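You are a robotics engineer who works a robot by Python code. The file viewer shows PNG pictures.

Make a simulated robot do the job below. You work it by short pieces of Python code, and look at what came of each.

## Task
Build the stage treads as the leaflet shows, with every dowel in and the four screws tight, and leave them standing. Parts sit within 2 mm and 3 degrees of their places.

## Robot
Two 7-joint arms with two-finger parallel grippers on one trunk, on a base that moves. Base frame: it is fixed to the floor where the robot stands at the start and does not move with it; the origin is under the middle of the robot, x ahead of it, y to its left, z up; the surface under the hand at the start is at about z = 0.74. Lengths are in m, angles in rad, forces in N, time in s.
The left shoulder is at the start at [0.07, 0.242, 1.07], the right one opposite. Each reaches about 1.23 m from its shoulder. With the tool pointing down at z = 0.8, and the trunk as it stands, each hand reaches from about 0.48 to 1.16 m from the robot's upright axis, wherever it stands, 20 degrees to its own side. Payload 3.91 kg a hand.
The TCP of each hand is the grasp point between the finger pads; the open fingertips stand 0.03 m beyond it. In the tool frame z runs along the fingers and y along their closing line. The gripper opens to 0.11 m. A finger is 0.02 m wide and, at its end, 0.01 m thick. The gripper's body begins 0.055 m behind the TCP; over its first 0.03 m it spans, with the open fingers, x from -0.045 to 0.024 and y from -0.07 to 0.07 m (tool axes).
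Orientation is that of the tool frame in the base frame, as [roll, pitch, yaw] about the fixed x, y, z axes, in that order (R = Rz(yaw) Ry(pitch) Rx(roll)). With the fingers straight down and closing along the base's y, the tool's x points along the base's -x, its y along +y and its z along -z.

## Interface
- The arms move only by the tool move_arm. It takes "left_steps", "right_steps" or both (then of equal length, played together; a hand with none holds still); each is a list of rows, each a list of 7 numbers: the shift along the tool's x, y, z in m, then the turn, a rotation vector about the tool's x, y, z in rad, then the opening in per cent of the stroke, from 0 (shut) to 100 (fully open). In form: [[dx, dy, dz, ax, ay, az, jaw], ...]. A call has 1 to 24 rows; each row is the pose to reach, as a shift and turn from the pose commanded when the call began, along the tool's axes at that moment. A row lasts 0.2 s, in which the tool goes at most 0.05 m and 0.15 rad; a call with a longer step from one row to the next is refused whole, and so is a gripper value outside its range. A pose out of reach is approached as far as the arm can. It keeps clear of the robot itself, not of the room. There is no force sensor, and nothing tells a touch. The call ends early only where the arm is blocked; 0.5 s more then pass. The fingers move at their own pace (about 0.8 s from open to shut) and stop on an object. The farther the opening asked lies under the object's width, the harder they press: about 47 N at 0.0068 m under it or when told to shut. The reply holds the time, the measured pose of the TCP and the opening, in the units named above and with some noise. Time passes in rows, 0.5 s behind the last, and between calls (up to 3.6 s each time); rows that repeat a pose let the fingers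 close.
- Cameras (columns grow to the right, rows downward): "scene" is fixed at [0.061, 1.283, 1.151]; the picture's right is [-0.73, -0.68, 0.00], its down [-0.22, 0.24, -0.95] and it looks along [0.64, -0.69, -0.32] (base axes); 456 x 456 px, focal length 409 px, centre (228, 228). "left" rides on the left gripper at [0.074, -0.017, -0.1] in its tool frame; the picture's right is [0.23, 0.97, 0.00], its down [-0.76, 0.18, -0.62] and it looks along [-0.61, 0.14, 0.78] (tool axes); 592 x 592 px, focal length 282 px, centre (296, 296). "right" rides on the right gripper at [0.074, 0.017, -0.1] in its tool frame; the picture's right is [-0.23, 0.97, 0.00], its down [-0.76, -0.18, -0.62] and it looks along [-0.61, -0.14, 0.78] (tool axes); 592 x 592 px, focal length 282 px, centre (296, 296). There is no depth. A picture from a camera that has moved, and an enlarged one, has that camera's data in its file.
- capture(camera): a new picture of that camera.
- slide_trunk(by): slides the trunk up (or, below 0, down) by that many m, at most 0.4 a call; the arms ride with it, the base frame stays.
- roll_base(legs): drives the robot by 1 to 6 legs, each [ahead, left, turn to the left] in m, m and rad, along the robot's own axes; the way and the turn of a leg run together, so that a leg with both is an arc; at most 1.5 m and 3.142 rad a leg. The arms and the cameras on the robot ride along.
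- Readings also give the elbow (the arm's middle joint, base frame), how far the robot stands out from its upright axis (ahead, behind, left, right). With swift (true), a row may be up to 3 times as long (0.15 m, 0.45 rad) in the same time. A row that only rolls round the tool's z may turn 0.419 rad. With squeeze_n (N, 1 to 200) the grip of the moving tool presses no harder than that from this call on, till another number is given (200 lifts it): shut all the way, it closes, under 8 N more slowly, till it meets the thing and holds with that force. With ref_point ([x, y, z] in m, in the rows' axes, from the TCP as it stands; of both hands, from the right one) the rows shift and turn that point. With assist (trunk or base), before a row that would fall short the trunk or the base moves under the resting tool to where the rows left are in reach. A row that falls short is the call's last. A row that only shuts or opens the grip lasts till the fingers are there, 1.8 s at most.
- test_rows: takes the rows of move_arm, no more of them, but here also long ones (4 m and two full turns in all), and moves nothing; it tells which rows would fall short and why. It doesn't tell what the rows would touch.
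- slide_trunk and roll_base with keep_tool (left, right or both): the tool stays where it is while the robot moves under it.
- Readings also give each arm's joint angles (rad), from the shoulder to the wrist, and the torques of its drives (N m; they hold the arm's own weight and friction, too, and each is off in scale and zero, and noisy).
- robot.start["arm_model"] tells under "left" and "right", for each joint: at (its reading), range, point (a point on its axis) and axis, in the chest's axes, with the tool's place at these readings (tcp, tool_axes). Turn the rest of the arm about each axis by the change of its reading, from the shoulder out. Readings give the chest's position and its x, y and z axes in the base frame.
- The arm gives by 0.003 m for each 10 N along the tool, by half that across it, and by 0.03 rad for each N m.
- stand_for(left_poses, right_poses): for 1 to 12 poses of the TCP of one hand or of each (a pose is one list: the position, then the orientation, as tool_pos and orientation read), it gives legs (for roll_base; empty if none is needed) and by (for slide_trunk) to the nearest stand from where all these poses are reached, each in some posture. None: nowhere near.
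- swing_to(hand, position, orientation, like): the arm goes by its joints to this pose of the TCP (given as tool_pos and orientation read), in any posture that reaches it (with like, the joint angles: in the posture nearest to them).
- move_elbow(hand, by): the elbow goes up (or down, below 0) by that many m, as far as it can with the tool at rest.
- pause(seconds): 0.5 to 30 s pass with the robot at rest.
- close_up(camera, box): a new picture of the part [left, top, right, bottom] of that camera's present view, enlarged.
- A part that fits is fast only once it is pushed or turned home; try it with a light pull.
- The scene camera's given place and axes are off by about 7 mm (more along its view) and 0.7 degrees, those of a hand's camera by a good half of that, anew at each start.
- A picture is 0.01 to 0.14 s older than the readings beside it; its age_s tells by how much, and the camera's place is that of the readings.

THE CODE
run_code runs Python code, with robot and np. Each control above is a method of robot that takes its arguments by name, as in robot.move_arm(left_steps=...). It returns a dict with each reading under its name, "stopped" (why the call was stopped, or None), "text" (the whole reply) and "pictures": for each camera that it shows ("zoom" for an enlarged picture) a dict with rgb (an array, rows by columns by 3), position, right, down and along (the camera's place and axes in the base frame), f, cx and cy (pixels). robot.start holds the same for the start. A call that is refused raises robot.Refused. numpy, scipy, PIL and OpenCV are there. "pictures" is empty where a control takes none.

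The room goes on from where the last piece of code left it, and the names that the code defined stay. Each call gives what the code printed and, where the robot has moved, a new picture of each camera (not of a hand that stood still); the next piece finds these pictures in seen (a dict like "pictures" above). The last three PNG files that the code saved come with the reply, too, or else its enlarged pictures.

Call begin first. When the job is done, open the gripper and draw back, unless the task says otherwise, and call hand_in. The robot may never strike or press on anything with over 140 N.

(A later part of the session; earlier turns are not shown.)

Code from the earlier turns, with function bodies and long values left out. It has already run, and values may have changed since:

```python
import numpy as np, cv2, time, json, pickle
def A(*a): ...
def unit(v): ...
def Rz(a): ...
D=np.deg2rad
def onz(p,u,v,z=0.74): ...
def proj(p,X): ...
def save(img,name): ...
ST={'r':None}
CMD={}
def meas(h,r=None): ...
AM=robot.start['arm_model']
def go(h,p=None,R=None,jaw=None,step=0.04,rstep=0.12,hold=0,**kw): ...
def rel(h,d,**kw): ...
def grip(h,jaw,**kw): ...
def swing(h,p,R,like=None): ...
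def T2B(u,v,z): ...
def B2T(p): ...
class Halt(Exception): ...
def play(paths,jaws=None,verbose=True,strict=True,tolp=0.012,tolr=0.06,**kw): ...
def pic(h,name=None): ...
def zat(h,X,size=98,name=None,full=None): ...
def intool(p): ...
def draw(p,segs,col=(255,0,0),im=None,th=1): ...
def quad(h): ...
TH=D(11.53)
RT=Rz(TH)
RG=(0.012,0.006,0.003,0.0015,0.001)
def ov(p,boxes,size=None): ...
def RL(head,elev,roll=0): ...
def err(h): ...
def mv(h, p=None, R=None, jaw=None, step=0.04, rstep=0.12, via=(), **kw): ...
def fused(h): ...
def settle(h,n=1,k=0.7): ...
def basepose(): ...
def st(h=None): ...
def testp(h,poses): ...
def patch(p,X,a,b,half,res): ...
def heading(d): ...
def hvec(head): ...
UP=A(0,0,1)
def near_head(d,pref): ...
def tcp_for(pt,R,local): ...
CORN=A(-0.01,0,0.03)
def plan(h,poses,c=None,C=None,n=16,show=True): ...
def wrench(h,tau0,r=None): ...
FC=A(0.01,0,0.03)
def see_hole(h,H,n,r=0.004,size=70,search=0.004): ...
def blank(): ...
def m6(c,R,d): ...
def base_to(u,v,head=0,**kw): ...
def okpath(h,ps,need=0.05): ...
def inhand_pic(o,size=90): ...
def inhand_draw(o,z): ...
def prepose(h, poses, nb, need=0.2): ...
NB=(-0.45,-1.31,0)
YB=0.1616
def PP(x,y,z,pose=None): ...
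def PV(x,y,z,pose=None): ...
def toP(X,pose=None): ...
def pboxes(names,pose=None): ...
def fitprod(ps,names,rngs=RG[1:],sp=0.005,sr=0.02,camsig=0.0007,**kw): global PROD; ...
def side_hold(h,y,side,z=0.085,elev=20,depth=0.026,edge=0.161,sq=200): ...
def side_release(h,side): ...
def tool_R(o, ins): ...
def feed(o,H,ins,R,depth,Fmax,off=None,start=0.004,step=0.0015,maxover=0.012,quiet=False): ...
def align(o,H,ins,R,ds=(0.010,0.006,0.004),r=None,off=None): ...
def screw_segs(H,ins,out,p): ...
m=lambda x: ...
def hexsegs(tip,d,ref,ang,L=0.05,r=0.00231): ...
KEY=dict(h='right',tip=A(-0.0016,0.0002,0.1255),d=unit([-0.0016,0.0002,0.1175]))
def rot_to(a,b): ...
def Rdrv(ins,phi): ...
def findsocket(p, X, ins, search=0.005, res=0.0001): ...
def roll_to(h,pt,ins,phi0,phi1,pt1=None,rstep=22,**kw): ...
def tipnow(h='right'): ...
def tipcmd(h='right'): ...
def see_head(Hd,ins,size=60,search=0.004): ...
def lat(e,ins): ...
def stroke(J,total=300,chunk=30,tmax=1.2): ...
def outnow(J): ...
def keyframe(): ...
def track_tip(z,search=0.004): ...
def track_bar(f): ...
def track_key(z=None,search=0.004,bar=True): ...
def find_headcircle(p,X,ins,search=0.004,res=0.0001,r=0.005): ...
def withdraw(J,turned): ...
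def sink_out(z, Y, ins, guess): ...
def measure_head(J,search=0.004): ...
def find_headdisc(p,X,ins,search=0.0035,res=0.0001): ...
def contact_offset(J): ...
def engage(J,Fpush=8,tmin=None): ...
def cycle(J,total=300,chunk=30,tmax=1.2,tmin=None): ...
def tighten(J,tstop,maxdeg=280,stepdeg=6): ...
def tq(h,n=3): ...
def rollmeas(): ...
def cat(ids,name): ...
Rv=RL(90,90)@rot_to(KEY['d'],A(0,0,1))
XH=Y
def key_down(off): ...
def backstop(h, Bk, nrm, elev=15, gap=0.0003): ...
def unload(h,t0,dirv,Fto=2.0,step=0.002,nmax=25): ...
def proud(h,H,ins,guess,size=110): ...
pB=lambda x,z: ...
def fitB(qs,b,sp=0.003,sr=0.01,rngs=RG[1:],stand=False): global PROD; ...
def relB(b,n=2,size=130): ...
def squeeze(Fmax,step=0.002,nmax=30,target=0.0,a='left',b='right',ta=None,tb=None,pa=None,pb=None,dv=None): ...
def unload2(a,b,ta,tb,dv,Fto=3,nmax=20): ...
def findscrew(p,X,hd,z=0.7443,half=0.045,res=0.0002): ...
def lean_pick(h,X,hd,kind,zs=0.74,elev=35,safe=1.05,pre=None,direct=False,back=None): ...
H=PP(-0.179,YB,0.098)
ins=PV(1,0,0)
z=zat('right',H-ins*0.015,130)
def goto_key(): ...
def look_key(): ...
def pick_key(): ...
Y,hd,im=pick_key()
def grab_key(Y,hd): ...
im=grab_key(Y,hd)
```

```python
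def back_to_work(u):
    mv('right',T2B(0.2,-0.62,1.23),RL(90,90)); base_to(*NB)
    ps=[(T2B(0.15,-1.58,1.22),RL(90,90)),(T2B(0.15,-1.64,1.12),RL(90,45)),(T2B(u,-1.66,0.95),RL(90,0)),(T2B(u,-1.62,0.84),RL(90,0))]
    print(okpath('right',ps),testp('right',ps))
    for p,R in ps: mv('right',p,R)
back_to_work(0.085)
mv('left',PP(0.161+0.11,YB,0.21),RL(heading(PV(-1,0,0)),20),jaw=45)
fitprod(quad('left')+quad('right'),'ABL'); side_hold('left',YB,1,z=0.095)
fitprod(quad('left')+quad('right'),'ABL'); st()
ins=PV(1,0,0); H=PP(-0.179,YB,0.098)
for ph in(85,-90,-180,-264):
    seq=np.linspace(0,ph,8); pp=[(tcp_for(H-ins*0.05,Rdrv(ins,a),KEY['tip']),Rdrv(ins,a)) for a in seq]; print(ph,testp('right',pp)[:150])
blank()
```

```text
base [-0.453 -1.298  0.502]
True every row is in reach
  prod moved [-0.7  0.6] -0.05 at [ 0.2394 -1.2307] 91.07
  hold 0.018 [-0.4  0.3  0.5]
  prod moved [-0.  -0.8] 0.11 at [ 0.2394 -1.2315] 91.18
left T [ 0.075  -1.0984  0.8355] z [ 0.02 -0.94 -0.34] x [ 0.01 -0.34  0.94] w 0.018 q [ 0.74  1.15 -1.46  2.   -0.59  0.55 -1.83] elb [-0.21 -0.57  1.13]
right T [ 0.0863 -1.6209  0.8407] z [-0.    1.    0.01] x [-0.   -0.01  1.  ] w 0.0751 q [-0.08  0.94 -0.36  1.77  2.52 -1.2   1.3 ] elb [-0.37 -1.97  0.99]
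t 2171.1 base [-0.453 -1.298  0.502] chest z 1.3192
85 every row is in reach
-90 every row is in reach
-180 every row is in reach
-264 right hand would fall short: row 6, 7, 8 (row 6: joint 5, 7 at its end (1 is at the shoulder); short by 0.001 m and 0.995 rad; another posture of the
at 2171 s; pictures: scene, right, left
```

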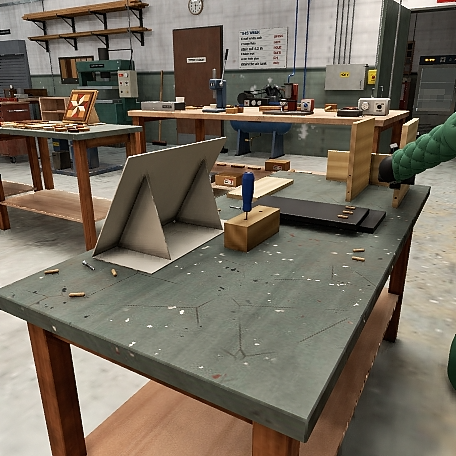

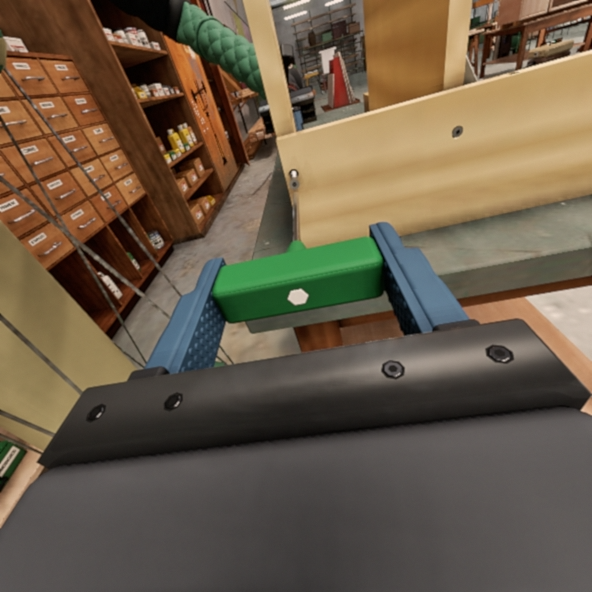

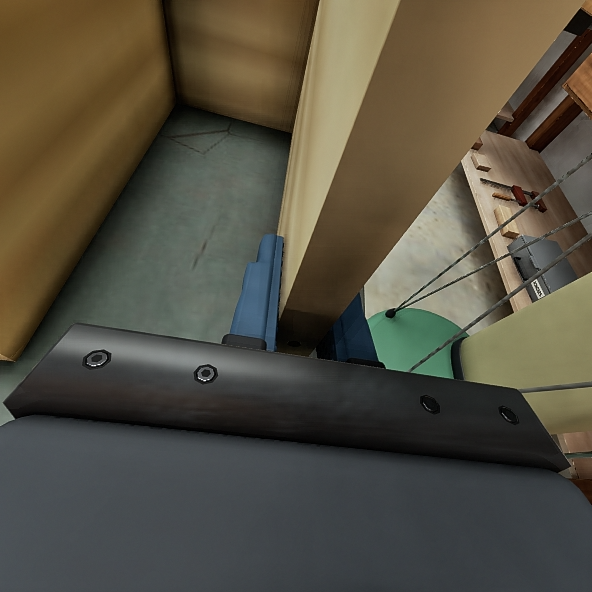

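```python
print(np.round(AM['right']['range'],2).tolist())
def newJ(H,ins,out=0.0295):
    q7=ST['r']['right_joint angles'][6]; rg=AM['right']['range'][6]
    return dict(Hs=H.copy(),ins=ins.copy(),Hd=H-ins*out-UP*0.0025,ang=0,phi=0,lo=float(np.rad2deg(rg[0]-q7)+9),hi=float(np.rad2deg(rg[1]-q7)-9),trust=0,H0=H.copy())
J=newJ(H,ins); print(J['lo'],J['hi'])
measure_head(J); J['trust']=0.5
print('head',np.round(toP(J['Hd'])*1000-A(-179,YB*1000,98),1),'ang',J['ang'],J['outs'],J['phi']); st('right'); save(J['ims'],'z')
```

```text
[[-1.15, 2.97], [-0.4, 2.57], [-2.57, 2.57], [0.03, 2.51], [-2.86, 2.86], [-2.01, 2.01], [-3.0, 3.0]]
-237.19824569432936 88.80217675544614
head [-29.4  -0.1  -1.9] ang 45.10340992765992 [(np.float64(35.5), 0.68), (np.float64(22.1), 0.45), (np.float64(21.5), 0.55)] -207.19824569432936
right T [ 0.0881 -1.5937  0.836 ] z [-0.02  1.    0.02] x [ 0.46  0.02 -0.89] w 0.0751 q [-0.13  0.36  0.17  1.77  1.97 -1.67 -1.94] elb [-0.41 -1.73  0.81]
t 2178.7 base [-0.453 -1.298  0.502] chest z 1.3207
at 2179 s; pictures: scene, right, z.png
```

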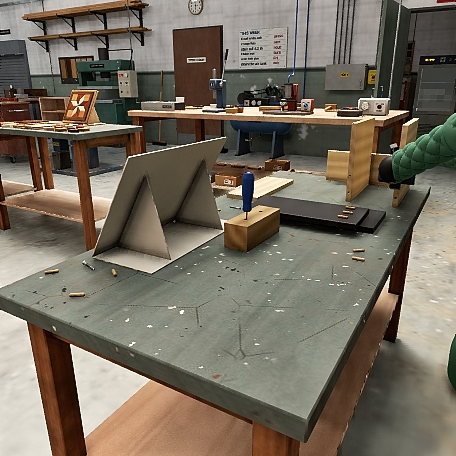

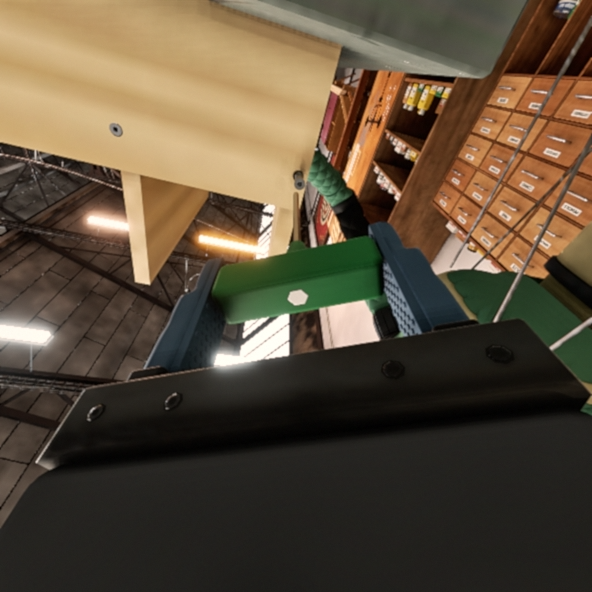

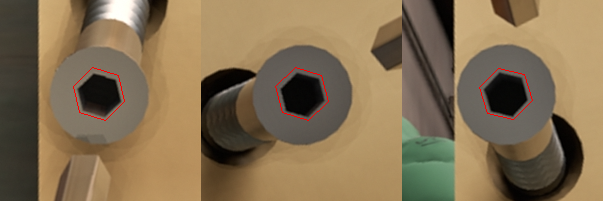

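```python
def first_stroke(J):
    ins=J['ins']; droop=lat(J['H0']-J['Hd'],ins); J['Hs']=J['Hd']+ins*((J['H0']-J['Hd'])@ins)
    m,pre=engage(J,tmin=None); print(m)
    J['ptc']=J['ptc']+droop*0.85; J['Hd']=J['Hd']+droop*0.85; R=Rdrv(ins,J['phi']); go('right',tcp_for(J['ptc'],R,KEY['tip']),R,verbose=False,tolp=0.03)
    done,ts=stroke(J,min(300,J['hi']-J['phi']),30,1.6); print('turned',done,' '.join('%.2f'%t for t in ts)); withdraw(J,done)
    print('head',np.round(RT.T@(J['Hd']-J['H0'])*1000,1),'ang',round(J['ang']),J['outs'],'key',np.round(KEY['tip']*1000,1))
first_stroke(J); save(J['ims'],'z')
```

```text
3.5 1.0 0.8 0.8 0.4 [d3 k2.8 s0.1 0.5
turned 300 0.39 0.40 0.40 0.15 0.08 0.32 0.15 0.49 0.28 0.42
head [  0.4 -27.2  -0. ] ang 42 [(np.float64(25.5), 0.93), (np.float64(26.1), 0.89), (np.float64(25.7), 0.85)] key [  2.2   0.2 125.3]
at 2210 s; pictures: scene, z.png
```

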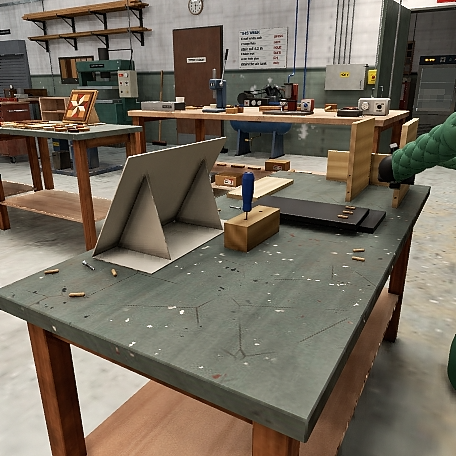

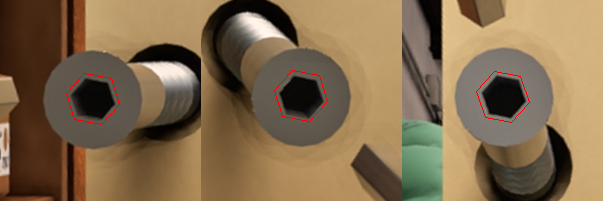

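```python
def run_cycles(J,n,tmin,stop_out=0.0032):
    for i in range(n):
        if outnow(J)<stop_out: break
        done,ts,adv=cycle(J,tmax=1.6,tmin=tmin)
        if adv<0.0008 or max(ts)>1.6: print('stop: adv',adv); break
run_cycles(J,2,None); run_cycles(J,2,0.3); save(J['ims'],'z')
```

```text
2.4 0.2 0.5 [d7 k3.1 s0.0 0.5 | turned 300 t7 0.4 0.6 0.5 0.4 0.6 0.4 0.3 0.4 0.5 0.4 | out 23.2 [23.3, 23.1, 23.3] ang 39 key [  2.2   0.1 125.3] 0.99
1.4 1.1 0.6 [d6 k3.1 s0.0 0.5 | turned 300 t7 0.4 0.5 0.4 0.1 0.4 0.4 0.4 0.2 0.3 0.7 | out 20.7 [20.3, 21.1, 20.5] ang 35 key [  2.    0.2 125.3] 0.99
1.5 0.7 0.4 [d5 k2.7 s0.0 0.6 t0.36] | turned 300 t7 0.3 0.7 0.8 0.5 0.5 0.7 0.6 0.5 0.6 0.5 | out 18.4 [18.2, 18.6, 18.4] ang 31 key [  2.2   0.1 125.3] 1.0
2.4 0.7 0.7 0.6 [d6 k2.6 s0.0 0.7 t0.42] | turned 268 t7 0.5 0.6 0.7 0.5 0.9 0.7 0.5 0.4 0.8 | out 16.0 [15.5, 16.5, 15.9] ang 54 key [  2.3   0.1 125.3] 1.0
at 2334 s; pictures: scene, right, z.png
```

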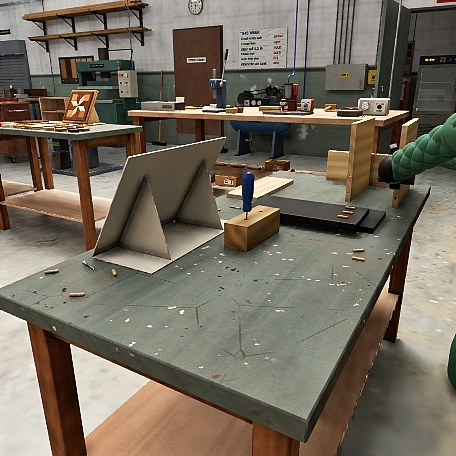

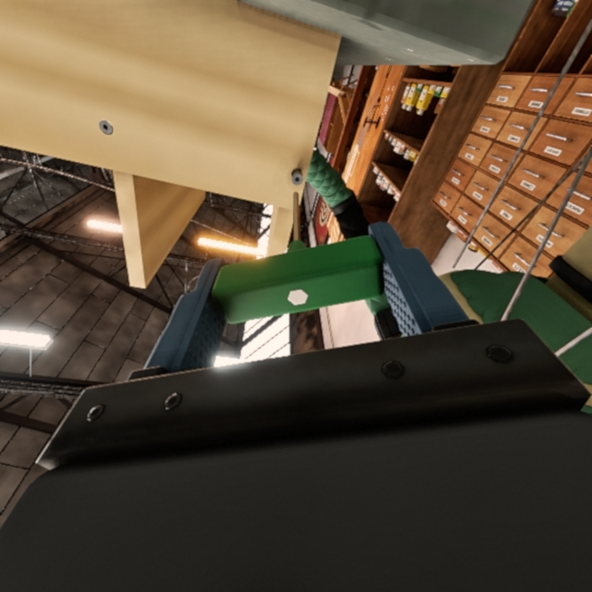

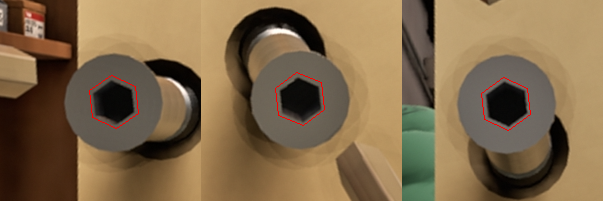

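```python
run_cycles(J,6,0.35,stop_out=0.0036); save(J['ims'],'z')
```

```text
3.3 1.2 0.7 [d5 k2.8 s0.0 0.7 t0.46] | turned 300 t7 0.8 0.5 0.9 0.5 0.8 0.8 0.8 0.6 0.8 0.4 | out 13.7 [13.7, 13.7, 13.7] ang 48 key [  2.3   0.1 125.3] 1.0
0.9 0.5 0.9 0.9 0.4 [d2 k2.6 s0.0 0.7 t0.40] | turned 300 t7 0.7 0.9 0.7 0.9 1.0 0.6 0.7 0.7 0.9 0.7 | out 11.2 [11.2, 10.8, 11.6] ang 43 key [  2.4   0.1 125.3] 0.98
1.6 1.4 0.2 [d4 k2.5 s0.1 0.7 t0.78] | turned 300 t7 0.9 0.9 0.8 1.0 0.8 0.7 1.0 0.6 0.9 0.6 | out 8.9 [8.9, 8.9, 8.9] ang 39 key [  2.6   0.2 125.3] 0.99
0.6 0.9 0.3 [d5 k2.7 s0.1 0.7 t0.73] | turned 300 t7 0.9 0.8 1.1 0.9 0.9 0.9 1.0 1.1 0.5 0.9 | out 6.7 [7.0, 6.4, 6.8] ang 33 key [  2.7   0.1 125.3] 0.98
2.5 0.5 0.3 [d4 k2.2 s0.1 0.7 t0.93] | turned 300 t7 1.0 1.0 1.0 0.8 1.2 1.1 1.3 0.8 1.1 1.1 | out 4.4 [4.6, 4.0, 4.6] ang 27 key [  2.7  -0.  125.3] 0.99
1.5 1.5 0.2 [d6 k2.3 s0.0 0.8 t0.89] | turned 271 t7 0.9 1.1 1.1 1.0 1.1 1.2 1.0 0.9 0.9 | out 2.3 [2.2, 2.4, 2.2] ang 52 key [  2.9   0.2 125.3] 0.99
at 2515 s; pictures: scene, right, z.png
```

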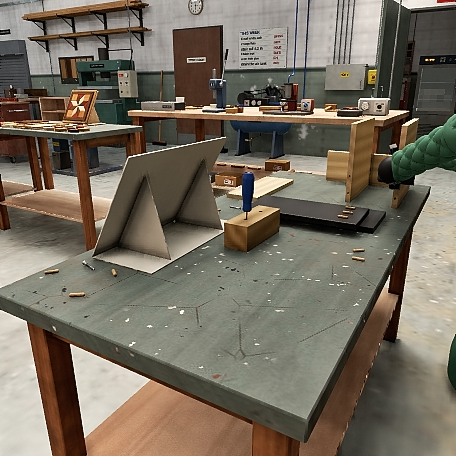

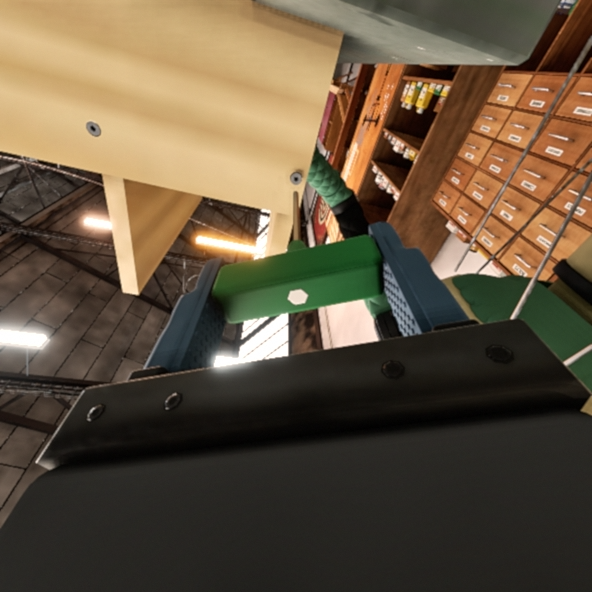

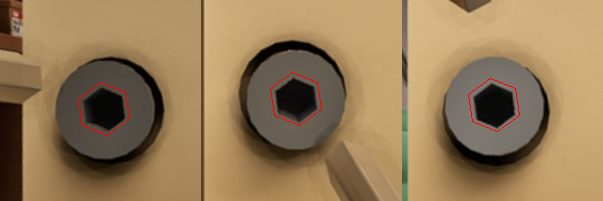

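```python
def finish(J,tfin=2.6):
    ins=J['ins']; m,pre=engage(J,tmin=0.35); print(m); tot=pre
    done,t=tighten(J,2.15,maxdeg=300,stepdeg=6); tot+=done
    if t>2.15:
        while t<tfin and J['phi']+2<J['hi']:
            done,t=tighten(J,9,maxdeg=2,stepdeg=2); tot+=done; t=tq('right',2)[6]
            if done==0: break
    print('final torque %.2f'%t,'turned',tot,'phi meas %.1f'%rollmeas())
    for k in range(6):
        roll_to('right',J['ptc'],ins,J['phi'],J['phi']-2,tolp=0.03,tolr=0.25); J['phi']-=2
        if tq('right',1)[6]<0.5: break
    withdraw(J,tot); print('ang %.1f'%J['ang'],J['outs']); return t
t=finish(J); save(J['ims'],'z')
```

```text
2.7 0.5 0.6 [d5 k2.8 s0.0 0.7 t1.22]
6:1.10/1.5 12:1.15/1.7 18:1.16/1.8 24:1.16/1.7 30:0.97/1.9 36:1.33/1.8 42:0.98/1.5 48:1.28/2.0 54:1.17/1.8 60:1.15/1.6 66:1.17/1.8 72:1.12/1.8 78:1.36/1.6 84:1.07/1.7 90:1.12/1.7 96:1.01/1.6 102:1.02/1.9 108:0.97/1.8 114:1.23/1.8 120:1.12/2.0 126:1.06/1.6 132:1.12/2.1 138:1.04/1.9 144:1.11/1.5 150:1.08/1.9 156:1.09/1.6 162:1.05/1.6 168:1.17/1.8 174:1.04/1.5 180:0.99/1.8 186:1.29/1.6 192:1.19/1.5 198:1.09/1.8 204:1.02/1.6 210:1.16/2.0 216:1.11/1.9 222:1.15/1.4 228:1.38/1.9 234:1.02/1.5 240:1.29/1.6 246:1.04/1.7 252:1.04/1.6 258:1.15/1.8 264:1.11/1.6 270:1.09/1.6 276:1.07/1.9 282:1.39/1.8
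final torque 1.39 turned 306.0 phi meas 86.1
ang 51.1 [(np.float64(-1.4), 0.85), (np.float64(0.8), 0.62), (np.float64(-0.2), 0.64)]
at 2584 s; pictures: scene, right, z.png
```

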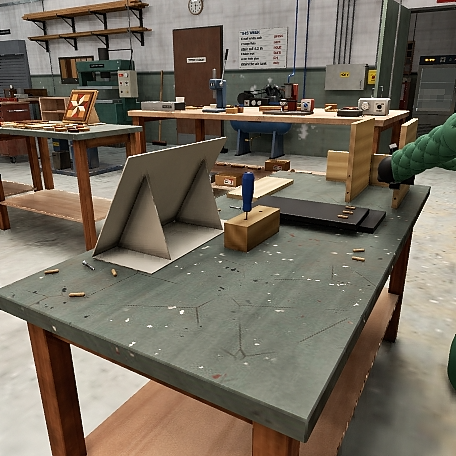

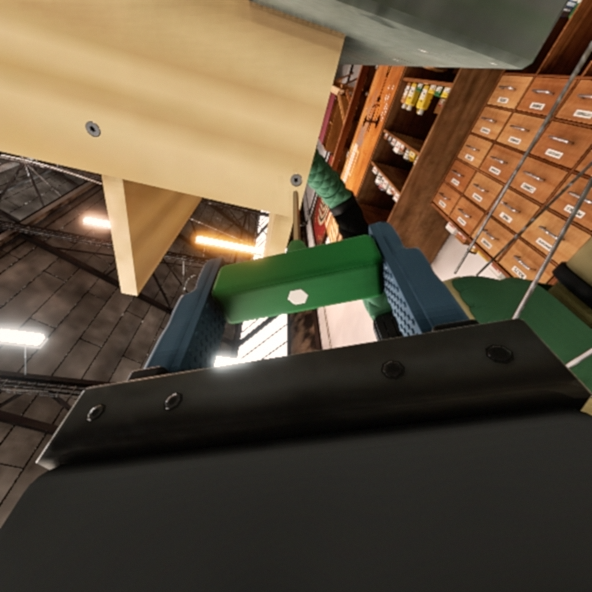

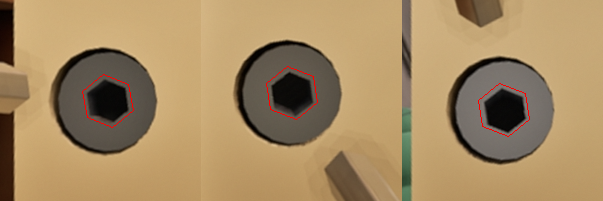

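```python
def finish(J,tfin=2.6,tmin=None,stepdeg=4,maxdeg=120):
    ins=J['ins']; m,pre=engage(J,tmin=tmin); print(m); tot=pre
    done,t=tighten(J,2.15,maxdeg=maxdeg,stepdeg=stepdeg); tot+=done
    if t>2.15:
        n=0
        while t<tfin and J['phi']+2<J['hi'] and n<8:
            done,t=tighten(J,9,maxdeg=2,stepdeg=2); tot+=done; t=tq('right',2)[6]; n+=1
    print('final torque %.2f'%t,'turned',tot,'phi meas %.1f'%rollmeas())
    for k in range(6):
        roll_to('right',J['ptc'],ins,J['phi'],J['phi']-2,tolp=0.03,tolr=0.25); J['phi']-=2
        if tq('right',1)[6]<0.5: break
    withdraw(J,tot); print('ang %.1f'%J['ang'],J['outs']); return t
t=finish(J); save(J['ims'],'z')
```

```text
1.3 0.5 0.3 [d5 k2.6 s0.0 0.8
4:0.14/0.0 8:1.22/2.0 12:1.35/2.1 16:1.17/2.1 20:1.31/2.3 24:1.40/2.5 28:1.65/2.6 32:1.84/3.2 36:2.04/3.4 40:2.28/4.2
2:2.48/4.2
final torque 2.64 turned 42.0 phi meas -181.0
ang 24.0 [(np.float64(0.2), 0.61), (np.float64(1.2), 0.73), (np.float64(0.2), 0.63)]
at 2618 s; pictures: scene, right, z.png
```

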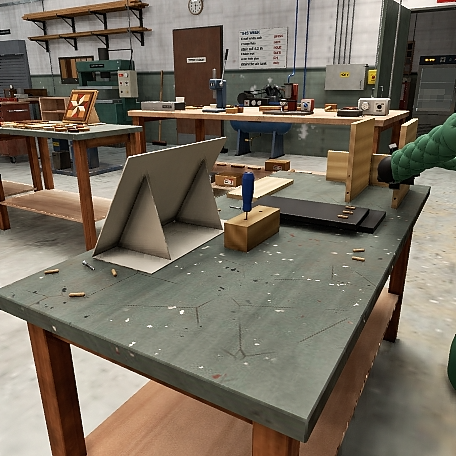

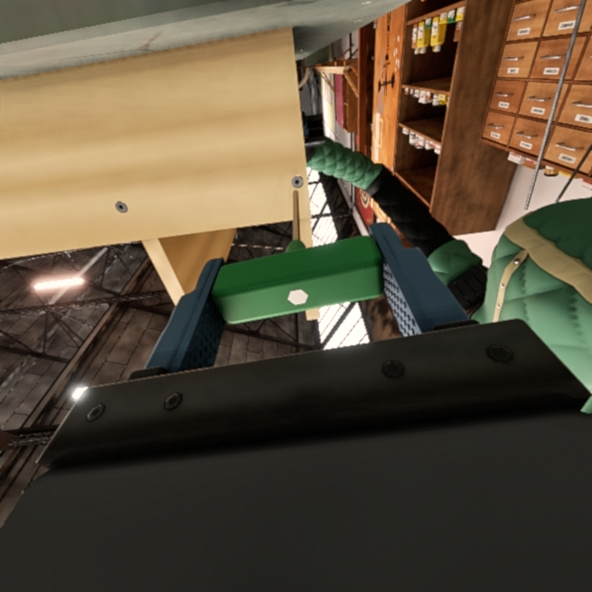

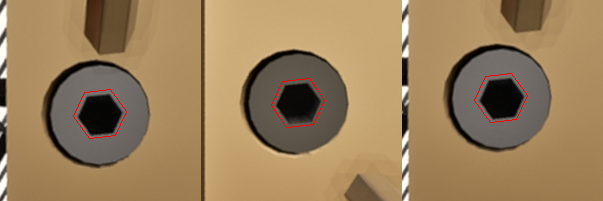

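```python
def leave_screw(J,side):
    side_release('left',side); ins=J['ins']
    roll_to('right',J['Hd']-ins*0.026,ins,J['phi'],0,J['Hd']-ins*0.06,rstep=8); J['phi']=0
def put_key():
    global Rv,XH
    u=B2T(CMD['right'][0])[0]
    mv('left',T2B(0.20,-0.93,1.17),RL(-70,35))
    ps=[(T2B(u,-1.64,0.95),RL(90,0)),(T2B(0.15,-1.64,1.12),RL(90,45)),(T2B(0.15,-1.58,1.23),RL(90,90))]
    if not okpath('right',ps): raise Halt('path')
    for p,R in ps: mv('right',p,R)
    Rv=RL(90,90)@rot_to(KEY['d'],A(0,0,1)); mv('right',T2B(0.2,-1.50,1.23),Rv); base_to(-0.477,-0.446,0)
    mv('right',tcp_for(XH+UP*0.2,Rv,KEY['tip']),Rv); mv('right',tcp_for(XH+UP*0.06,Rv,KEY['tip']),Rv)
    Hh,sc,z=see_hole('right',XH,UP,r=0.0045,search=0.005)
    if sc<0.7: raise Halt('key hole not seen')
    XH=onz(z,*proj(z,Hh),0.8102); off=np.zeros(3)
    for d in (0.03,0.015,0.008):
        go('right',tcp_for(XH+UP*d+off,Rv,KEY['tip']),Rv,step=0.015,verbose=False)
        Hh,sc,z=see_hole('right',XH,UP,r=0.0045,search=0.003); P,Rm=z['tool']; Y=onz(z,*proj(z,Hh),0.8102) if sc>0.6 else XH
        e=lat(P+Rm@KEY['tip']-Y,UP); off-=e*0.7
    d=key_down(off)
    if d>-0.055: raise Halt('key stuck')
    t0=tq('right',2)
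    for i in range(5):
        if meas('right')[0][2]<0.8725: break
        rel('right',-UP*0.001,verbose=False)
        if wrench('right',t0)[2]<-2.5: break
    grip('right',76,hold=3); grip('right',92,hold=2); rel('right',UP*0.07,step=0.015); Y,hd,im=look_key(); print('key at',np.round(B2T(Y),4),round(hd,1)); mv('right',CMD['right'][0]+UP*0.2); return im
leave_screw(J,1); fitprod(quad('left')+quad('right'),'ABL'); im=put_key(); save(im,'z')
```

```text
prod moved [0.2 9.5] -0.5 at [ 0.2396 -1.222 ] 90.68
base [-0.477 -0.431  0.674]
4:2.2/1.4 0:0.1/0.5 -4:0.8/0.3 -8:0.7/2.1 -16:0.9/2.5 -26:0.3/0.7 -36:1.1/2.5 -46:-0.9/0.9 -52:0.1/0.9 -56:1.0/1.2 -59:1.9/2.2 -61:-5.7/0.7
key at [ 0.3628 -0.5884  0.8746] 0.6
at 2668 s; pictures: scene, right, left, z.png
```

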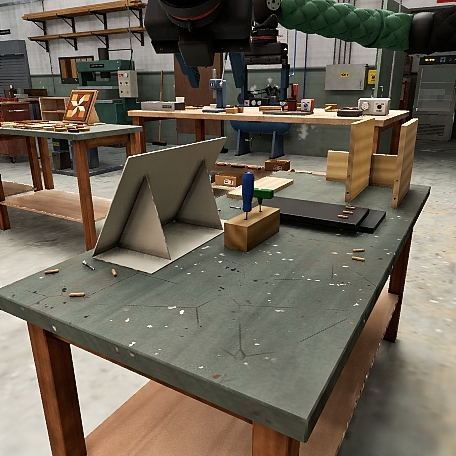

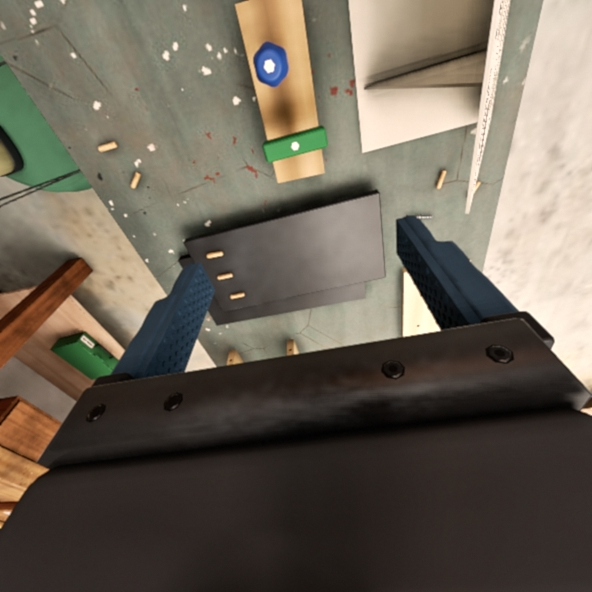

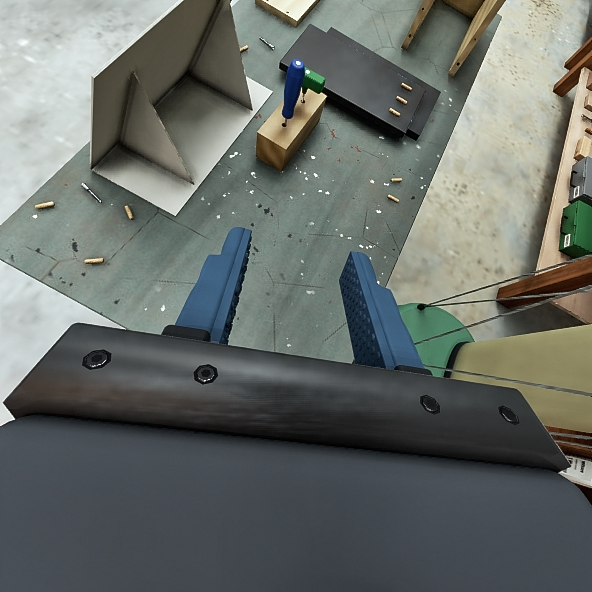

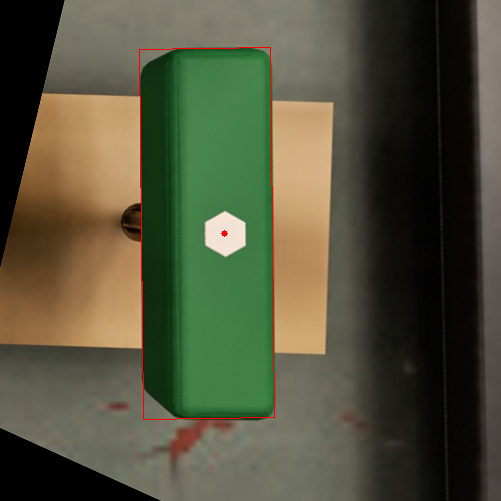

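```python
mv('right',T2B(0.2,-0.55,1.2),RL(90,90),jaw=45); mv('left',T2B(0.18,0.0,1.2),RL(-70,40)); base_to(*NB)
hx=heading(PV(1,0,0)); Rg=RL(hx,90); Pg=PP(-0.035,0,0.282-0.040)
ps=[(Pg+UP*0.16,Rg),(Pg,Rg)]+[(T2B(0.225,-1.25+0.03*k/4,Pg[2]+0.008),RL(hx-45*k,90)) for k in range(1,5)]
print(okpath('right',ps),testp('right',ps[:5]))
mv('right',*ps[0]); fitprod(quad('left')+quad('right'),'ABL')
hx=heading(PV(1,0,0)); Rg=RL(hx,90); Pg=PP(-0.035,0,0.282-0.040)
mv('right',Pg+UP*0.085,Rg); settle('right'); go('right',Pg+UP*0.02,Rg,step=0.015); settle('right'); go('right',Pg,Rg,step=0.01)
w=grip('right',0,squeeze_n=10,hold=4); w=grip('right',0,squeeze_n=200,hold=2); print(w); st(); blank()
```

```text
base [-0.455 -1.304 -0.185]
False right hand would fall short: row 3, 4, 5 (row 3: joint 6, 7 at its end (1 is at the shoulder); short by 0.015 m and 0.506 rad; another posture of the arm reaches the last pose; with assist the robot looks for a place from which the rows are in reach)
  prod moved [ 0.4 -1.2] 0.13 at [ 0.2401 -1.2233] 90.81
0.0183
left T [ 0.203  -0.8767  1.1988] z [ 0.26 -0.72 -0.64] x [ 0.21 -0.61  0.77] w 0.05 q [ 1.33  1.48 -1.29  2.02 -0.94  0.98 -0.88] elb [-0.3  -0.52  1.31]
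right T [ 0.2406 -1.2562  0.9816] z [-0.01 -0.   -1.  ] x [-0.01  1.   -0.  ] w 0.0183 q [ 1.33  0.45 -1.54  1.83  1.34 -1.55  2.94] elb [ 0.1  -1.74  1.19]
t 2689.5 base [-0.455 -1.304 -0.185] chest z 1.3135
at 2690 s; pictures: scene, right, left
```

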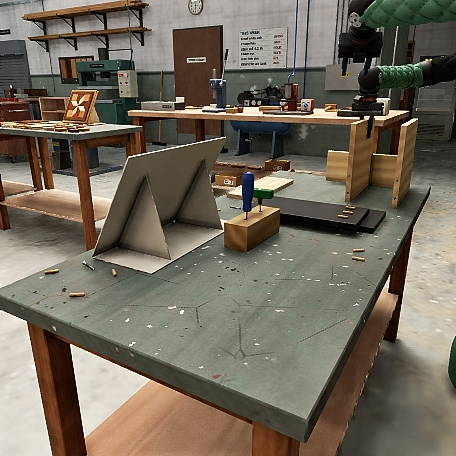

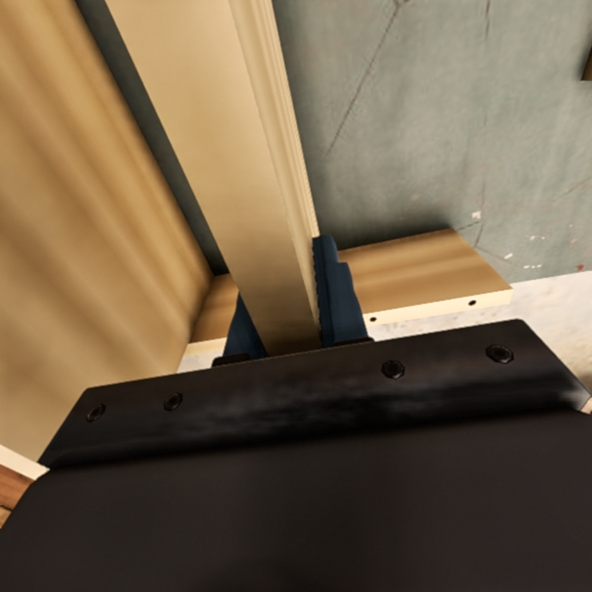

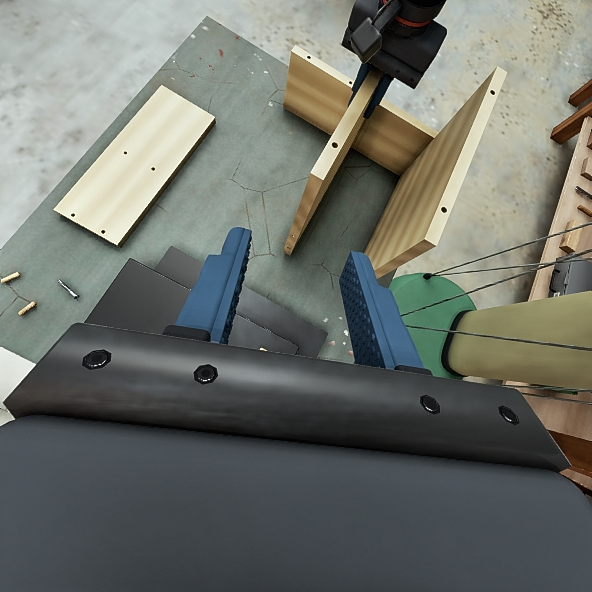

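```python
ps=[(T2B(0.24,-1.256+0.056*k/4,Pg[2]+0.008),RL(hx+44.8*k,90)) for k in range(0,5)]
print(okpath('right',ps),testp('right',ps[:5]))
t0r=tq('right',3); P0g=meas('right')[0]
for i in range(5):
    rel('right',UP*0.002,verbose=False,tolr=0.1); print(np.round((meas('right')[0]-P0g)[2]*1000,1),np.round(wrench('right',t0r),1),np.round(np.rad2deg(RT.T@err('right')[1]),2),ST['r']['right_gripper_width'])
zc=CMD['right'][0][2]
def turn_to(k0,k1,n):
    path=[(T2B(0.24,-1.256+0.056*k/4,zc),RL(hx+44.8*k,90)) for k in np.linspace(k0,k1,n+1)[1:]]
    play({'right':path},verbose=False,tolp=0.02,tolr=0.12); print(k1,np.round(wrench('right',t0r),1),np.round(np.rad2deg(RT.T@err('right')[1]),2),ST['r']['right_gripper_width'],np.round(err('right')[0]*1000,1))
turn_to(0,0.67,14); blank()
```

```text
True every row is in reach
0.0 [1.4 1.4 6.5] [-0.12  0.49 -0.01] 0.0183
0.0 [-2.3  3.7 11.5] [-0.12  0.49 -0.01] 0.0183
0.2 [-0.3  0.5 12.2] [-0.06  0.21 -0.13] 0.0183
2.3 [-3.2 -1.6 20.1] [-0.11 -0.21 -0.3 ] 0.0183
2.9 [-8.3 -3.4 24.1] [ 0.01 -0.78 -0.01] 0.0182
0.67 [-4.  -1.4 19.1] [ 0.19 -0.66 -0.75] 0.0177 [ 1.2  0.4 -6. ]
at 2696 s; pictures: scene, right
```

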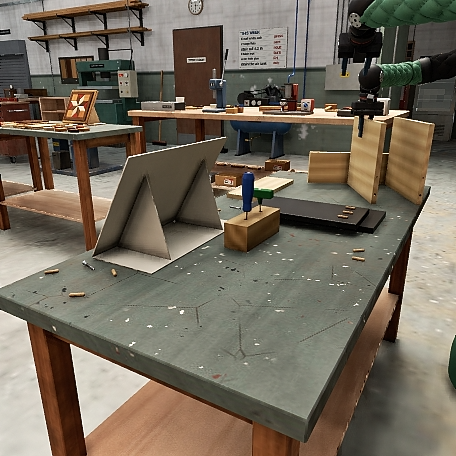

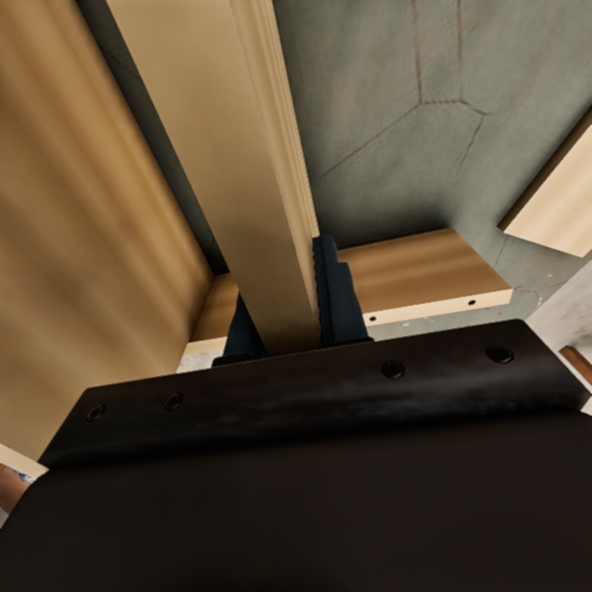

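```python
turn_to(0.67,1.7,22); turn_to(1.7,2.8,23); turn_to(2.8,4.0,24)
go('right',T2B(0.25,-1.205,zc),RL(270.5,90),step=0.003,verbose=False,tolr=0.12)
for i in range(6):
    rel('right',-UP*0.002,verbose=False,tolr=0.1); F=wrench('right',t0r); print(np.round(F,1))
    if F[2]<2: break
grip('right',22,hold=2); grip('right',45,hold=2); P,Rm=fused('right'); rel('right',UP*0.1,step=0.015); mv('right',CMD['right'][0]+UP*0.08)
yaw=TH+D(heading(Rm[:,0])); c=P+Rz(yaw)@A(0.035,0,0); PROD=A(c[0],c[1],yaw)
fitprod(quad('left')+quad('right'),'ABL',rngs=RG); save(ov(pic('left'),pboxes('ABL')),'z'); st()
```

```text
1.7 [-4.1  0.8 19.2] [ 0.5  -0.76 -0.25] 0.0177 [ 2.  -1.  -5.6]
2.8 [-0.8  0.5 18.7] [ 0.75 -0.09 -0.48] 0.0177 [ 1.3 -0.1 -6. ]
4.0 [-3.3 -1.4 18.1] [ 0.46  0.55 -0.55] 0.0177 [ 1.1  1.  -6.1]
[ 6.1  0.3 11.6]
[ 3.2  1.5 12.3]
[ 5.7 -0.8  4.8]
[ 5.8 -0.6  4.5]
[ 9.7  2.9 -1.4]
  prod moved [-3.2  0.4] -0.11 at [ 0.2479 -1.2391] -89.6
left T [ 0.2035 -0.8752  1.1986] z [ 0.26 -0.72 -0.64] x [ 0.21 -0.61  0.77] w 0.05 q [ 1.34  1.48 -1.29  2.02 -0.94  0.98 -0.88] elb [-0.3  -0.52  1.3 ]
right T [ 0.2517 -1.2052  1.1622] z [-0. -0. -1.] x [ 0.01 -1.    0.  ] w 0.0492 q [ 1.64  0.36 -1.57  1.78  1.63 -1.58 -0.15] elb [ 0.13 -1.7   1.35]
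t 2720.8 base [-0.455 -1.304 -0.185] chest z 1.3121
at 2721 s; pictures: scene, right, z.png
```

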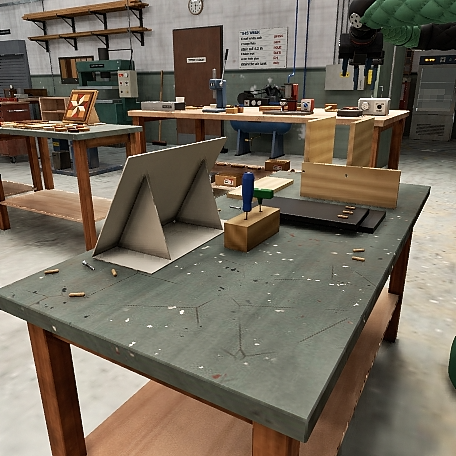

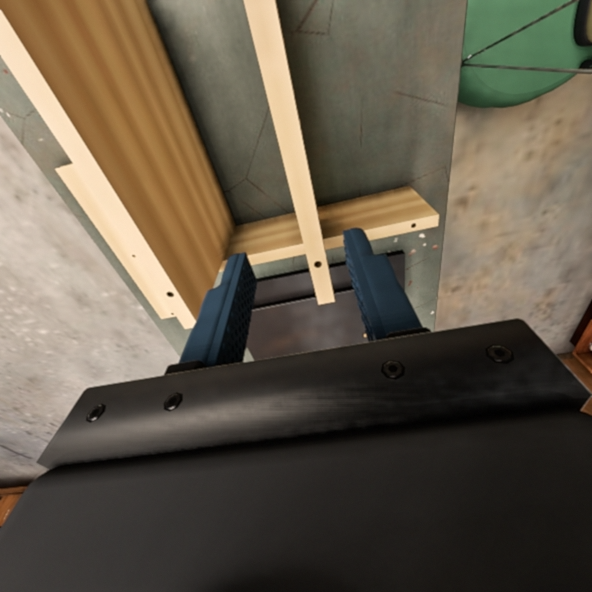

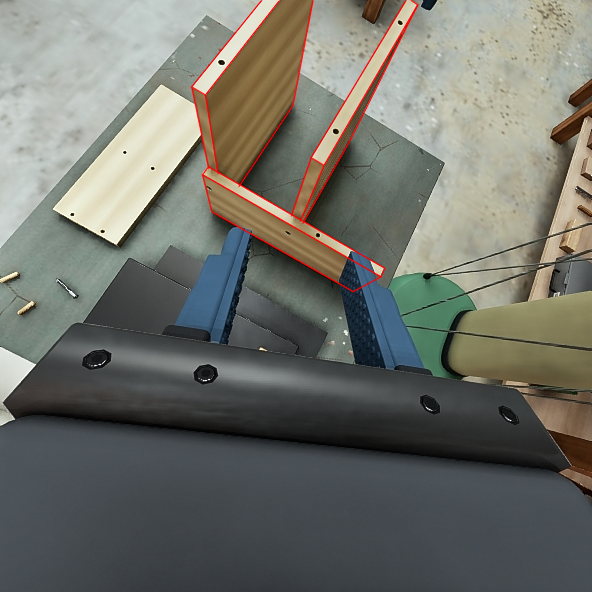

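```python
def swing_best(h,poses,need=0.1):
    if okpath(h,poses,need+0.05) and 'every row' in testp(h,poses): mv(h,*poses[0]); return 'line'
    oo=plan(h,poses,show=False); oo=[x for x in oo if x[0]>need and x[3]>0.95]
    if not oo: raise Halt('no posture')
    swing(h,*poses[0],like=oo[0][1]); mv(h,*poses[0]); return 'swing %.2f'%oo[0][0]
def fetch_right(kind,u,v,hd,zs=0.74,base=None):
    X=T2B(u,v,zs+0.004); R=RL(hd,35); base=base or (min(-0.47,u-0.70),v-0.03-0.15*np.sin(D(hd)))
    base_to(-0.46,-0.55,0); base_to(base[0],base[1],0)
    pl=[(A(X[0],X[1],1.15)-hvec(hd)*0.03,R),(A(X[0],X[1],1.0)-hvec(hd)*0.03,R),(tcp_for(X+UP*0.06-hvec(hd)*0.03,R,CORN),R),(tcp_for(X,R,CORN),R)]
    print(swing_best('right',pl)); mv('right',*pl[2],jaw=26)
    o=lean_pick('right',X,hd,kind,zs=zs,direct=True); mv('right',CMD['right'][0]+UP*0.12)
    z=inhand_pic(o,90 if kind=='dowel' else 120); save(np.hstack([inhand_draw(o,z),cv2.resize(o['im'],(592,592))]),'z'); return o
mv('right',T2B(0.2,-1.45,1.24),RL(-90,90)); mv('left',T2B(0.14,-0.85,1.2),RL(-70,40))
o=fetch_right('dowel',0.081,-0.603,35)
```

```text
base [-0.455 -0.557 -0.644]
base [-0.624 -0.729 -0.873]
line
  dowel at [ 0.0817 -0.6021  0.744 ] 38.0 touch 0.3 w 0.0062 ax 7.1
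at 2751 s; pictures: scene, right, left, z.png
```

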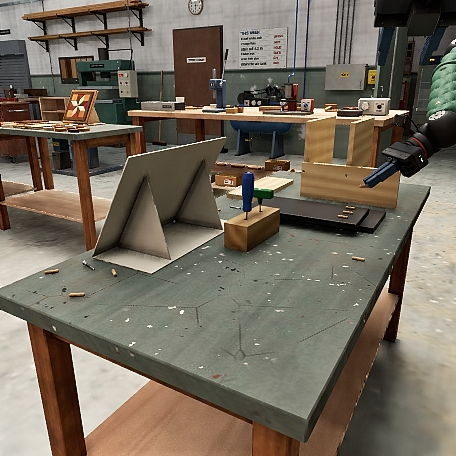

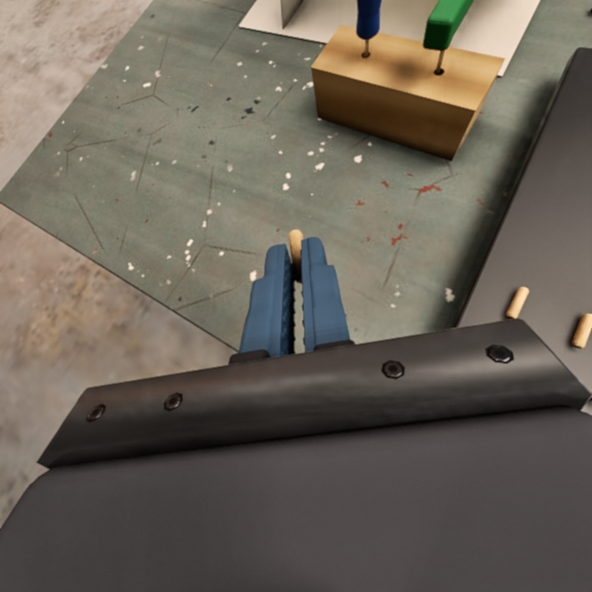

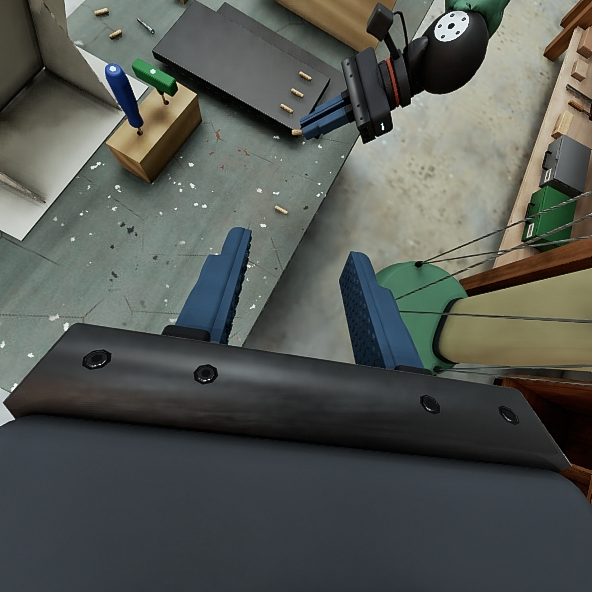

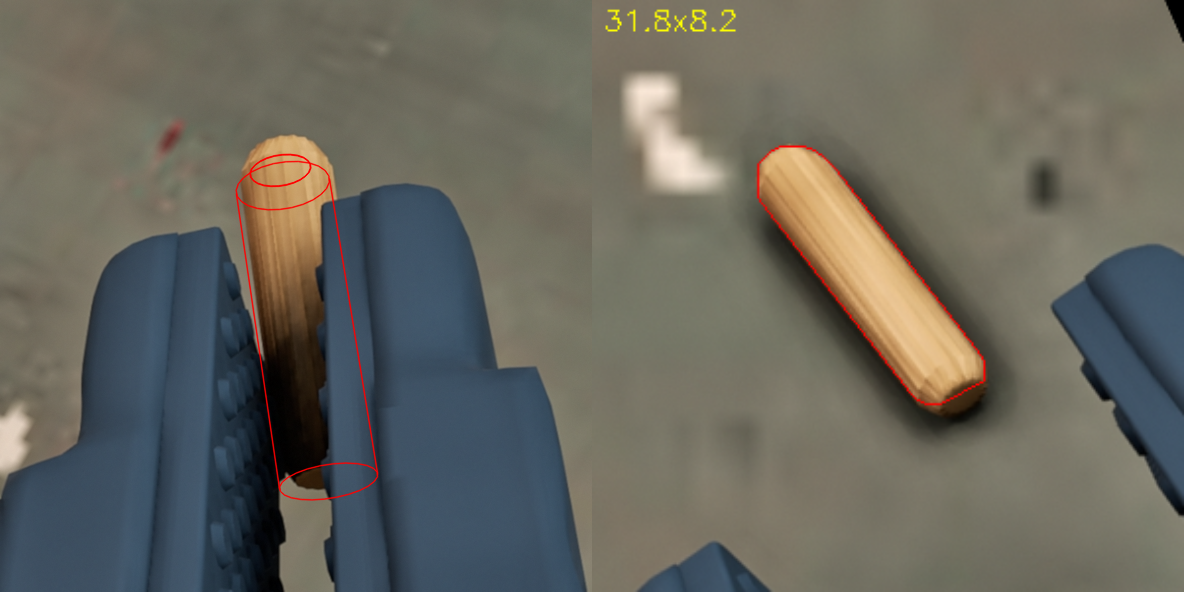

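```python
o['tip']=o['tip']+o['d']*0.002+A(0,0.0005,0)
def carry_to_work(o,H,ins):
    R=tool_R(o,ins); u=B2T(H)[0]
    p=CMD['right'][0].copy(); p[2]=1.17; mv('right',p)
    bu,bv,bh=basepose()
    if bv<-0.5: base_to(bu,-0.42,0)
    pr=[(T2B(min(u,0.2),-1.68,1.2),RL(85,35)),(tcp_for(H-ins*0.14+UP*0.12,R,o['tip']),R),(tcp_for(H+ins*0.02,R,o['tip']),R)]
    bu,bv,bh=basepose(); Rr_=Rz(D(bh)); o1=T2B(NB[0],NB[1],0); o0=T2B(bu,bv,0)
    print(swing_best('right',[(o0+Rr_@(p-o1),Rr_@R_) for p,R_ in pr]))
    base_to(-0.46,-0.55,0); base_to(*NB)
    if not okpath('right',pr[1:],0.08): raise Halt('path')
    mv('right',*pr[1]); fitprod(quad('left')+quad('right'),NAMES)
NAMES='ABL'
carry_to_work(o,PP(0.161,0,0.035),PV(-1,0,0))
def left_backstop(y,z=0.04):
    nrm=PV(-1,0,0); Bk=PP(-0.179,y,z); Rb=RL(heading(-nrm),30)
    ps=[(tcp_for(Bk+nrm*0.10+UP*0.16,Rb,FC),Rb),(tcp_for(Bk+nrm*0.03+UP*0.005,Rb,FC),Rb)]
    if not okpath('left',ps,0.1): raise Halt('left path')
    mv('left',*ps[0],jaw=0); fitprod(quad('left')+quad('right'),NAMES); backstop('left',PP(-0.179,y,z),PV(-1,0,0),elev=30)
left_backstop(0.0); st()
z=inhand_pic(o); save(inhand_draw(o,z),'z')
```

```text
base [-0.617 -0.414 -1.102]
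Traceback (most recent call last):
  File "code170", line 14, in <module>
    carry_to_work(o,PP(0.161,0,0.035),PV(-1,0,0))
    ~~~~~~~~~~~~~^^^^^^^^^^^^^^^^^^^^^^^^^^^^^^^^
  File "code170", line 9, in carry_to_work
    print(swing_best('right',[(o0+Rr_@(p-o1),Rr_@R_) for p,R_ in pr]))
          ~~~~~~~~~~^^^^^^^^^^^^^^^^^^^^^^^^^^^^^^^^^^^^^^^^^^^^^^^^^
  File "code169", line 5, in swing_best
    swing(h,*poses[0],like=oo[0][1]); mv(h,*poses[0]); return 'swing %.2f'%oo[0][0]
    ~~~~~^^^^^^^^^^^^^^^^^^^^^^^^^^^
Refused: it found no way there; nothing moved
at 2756 s; pictures: scene, right, left
```

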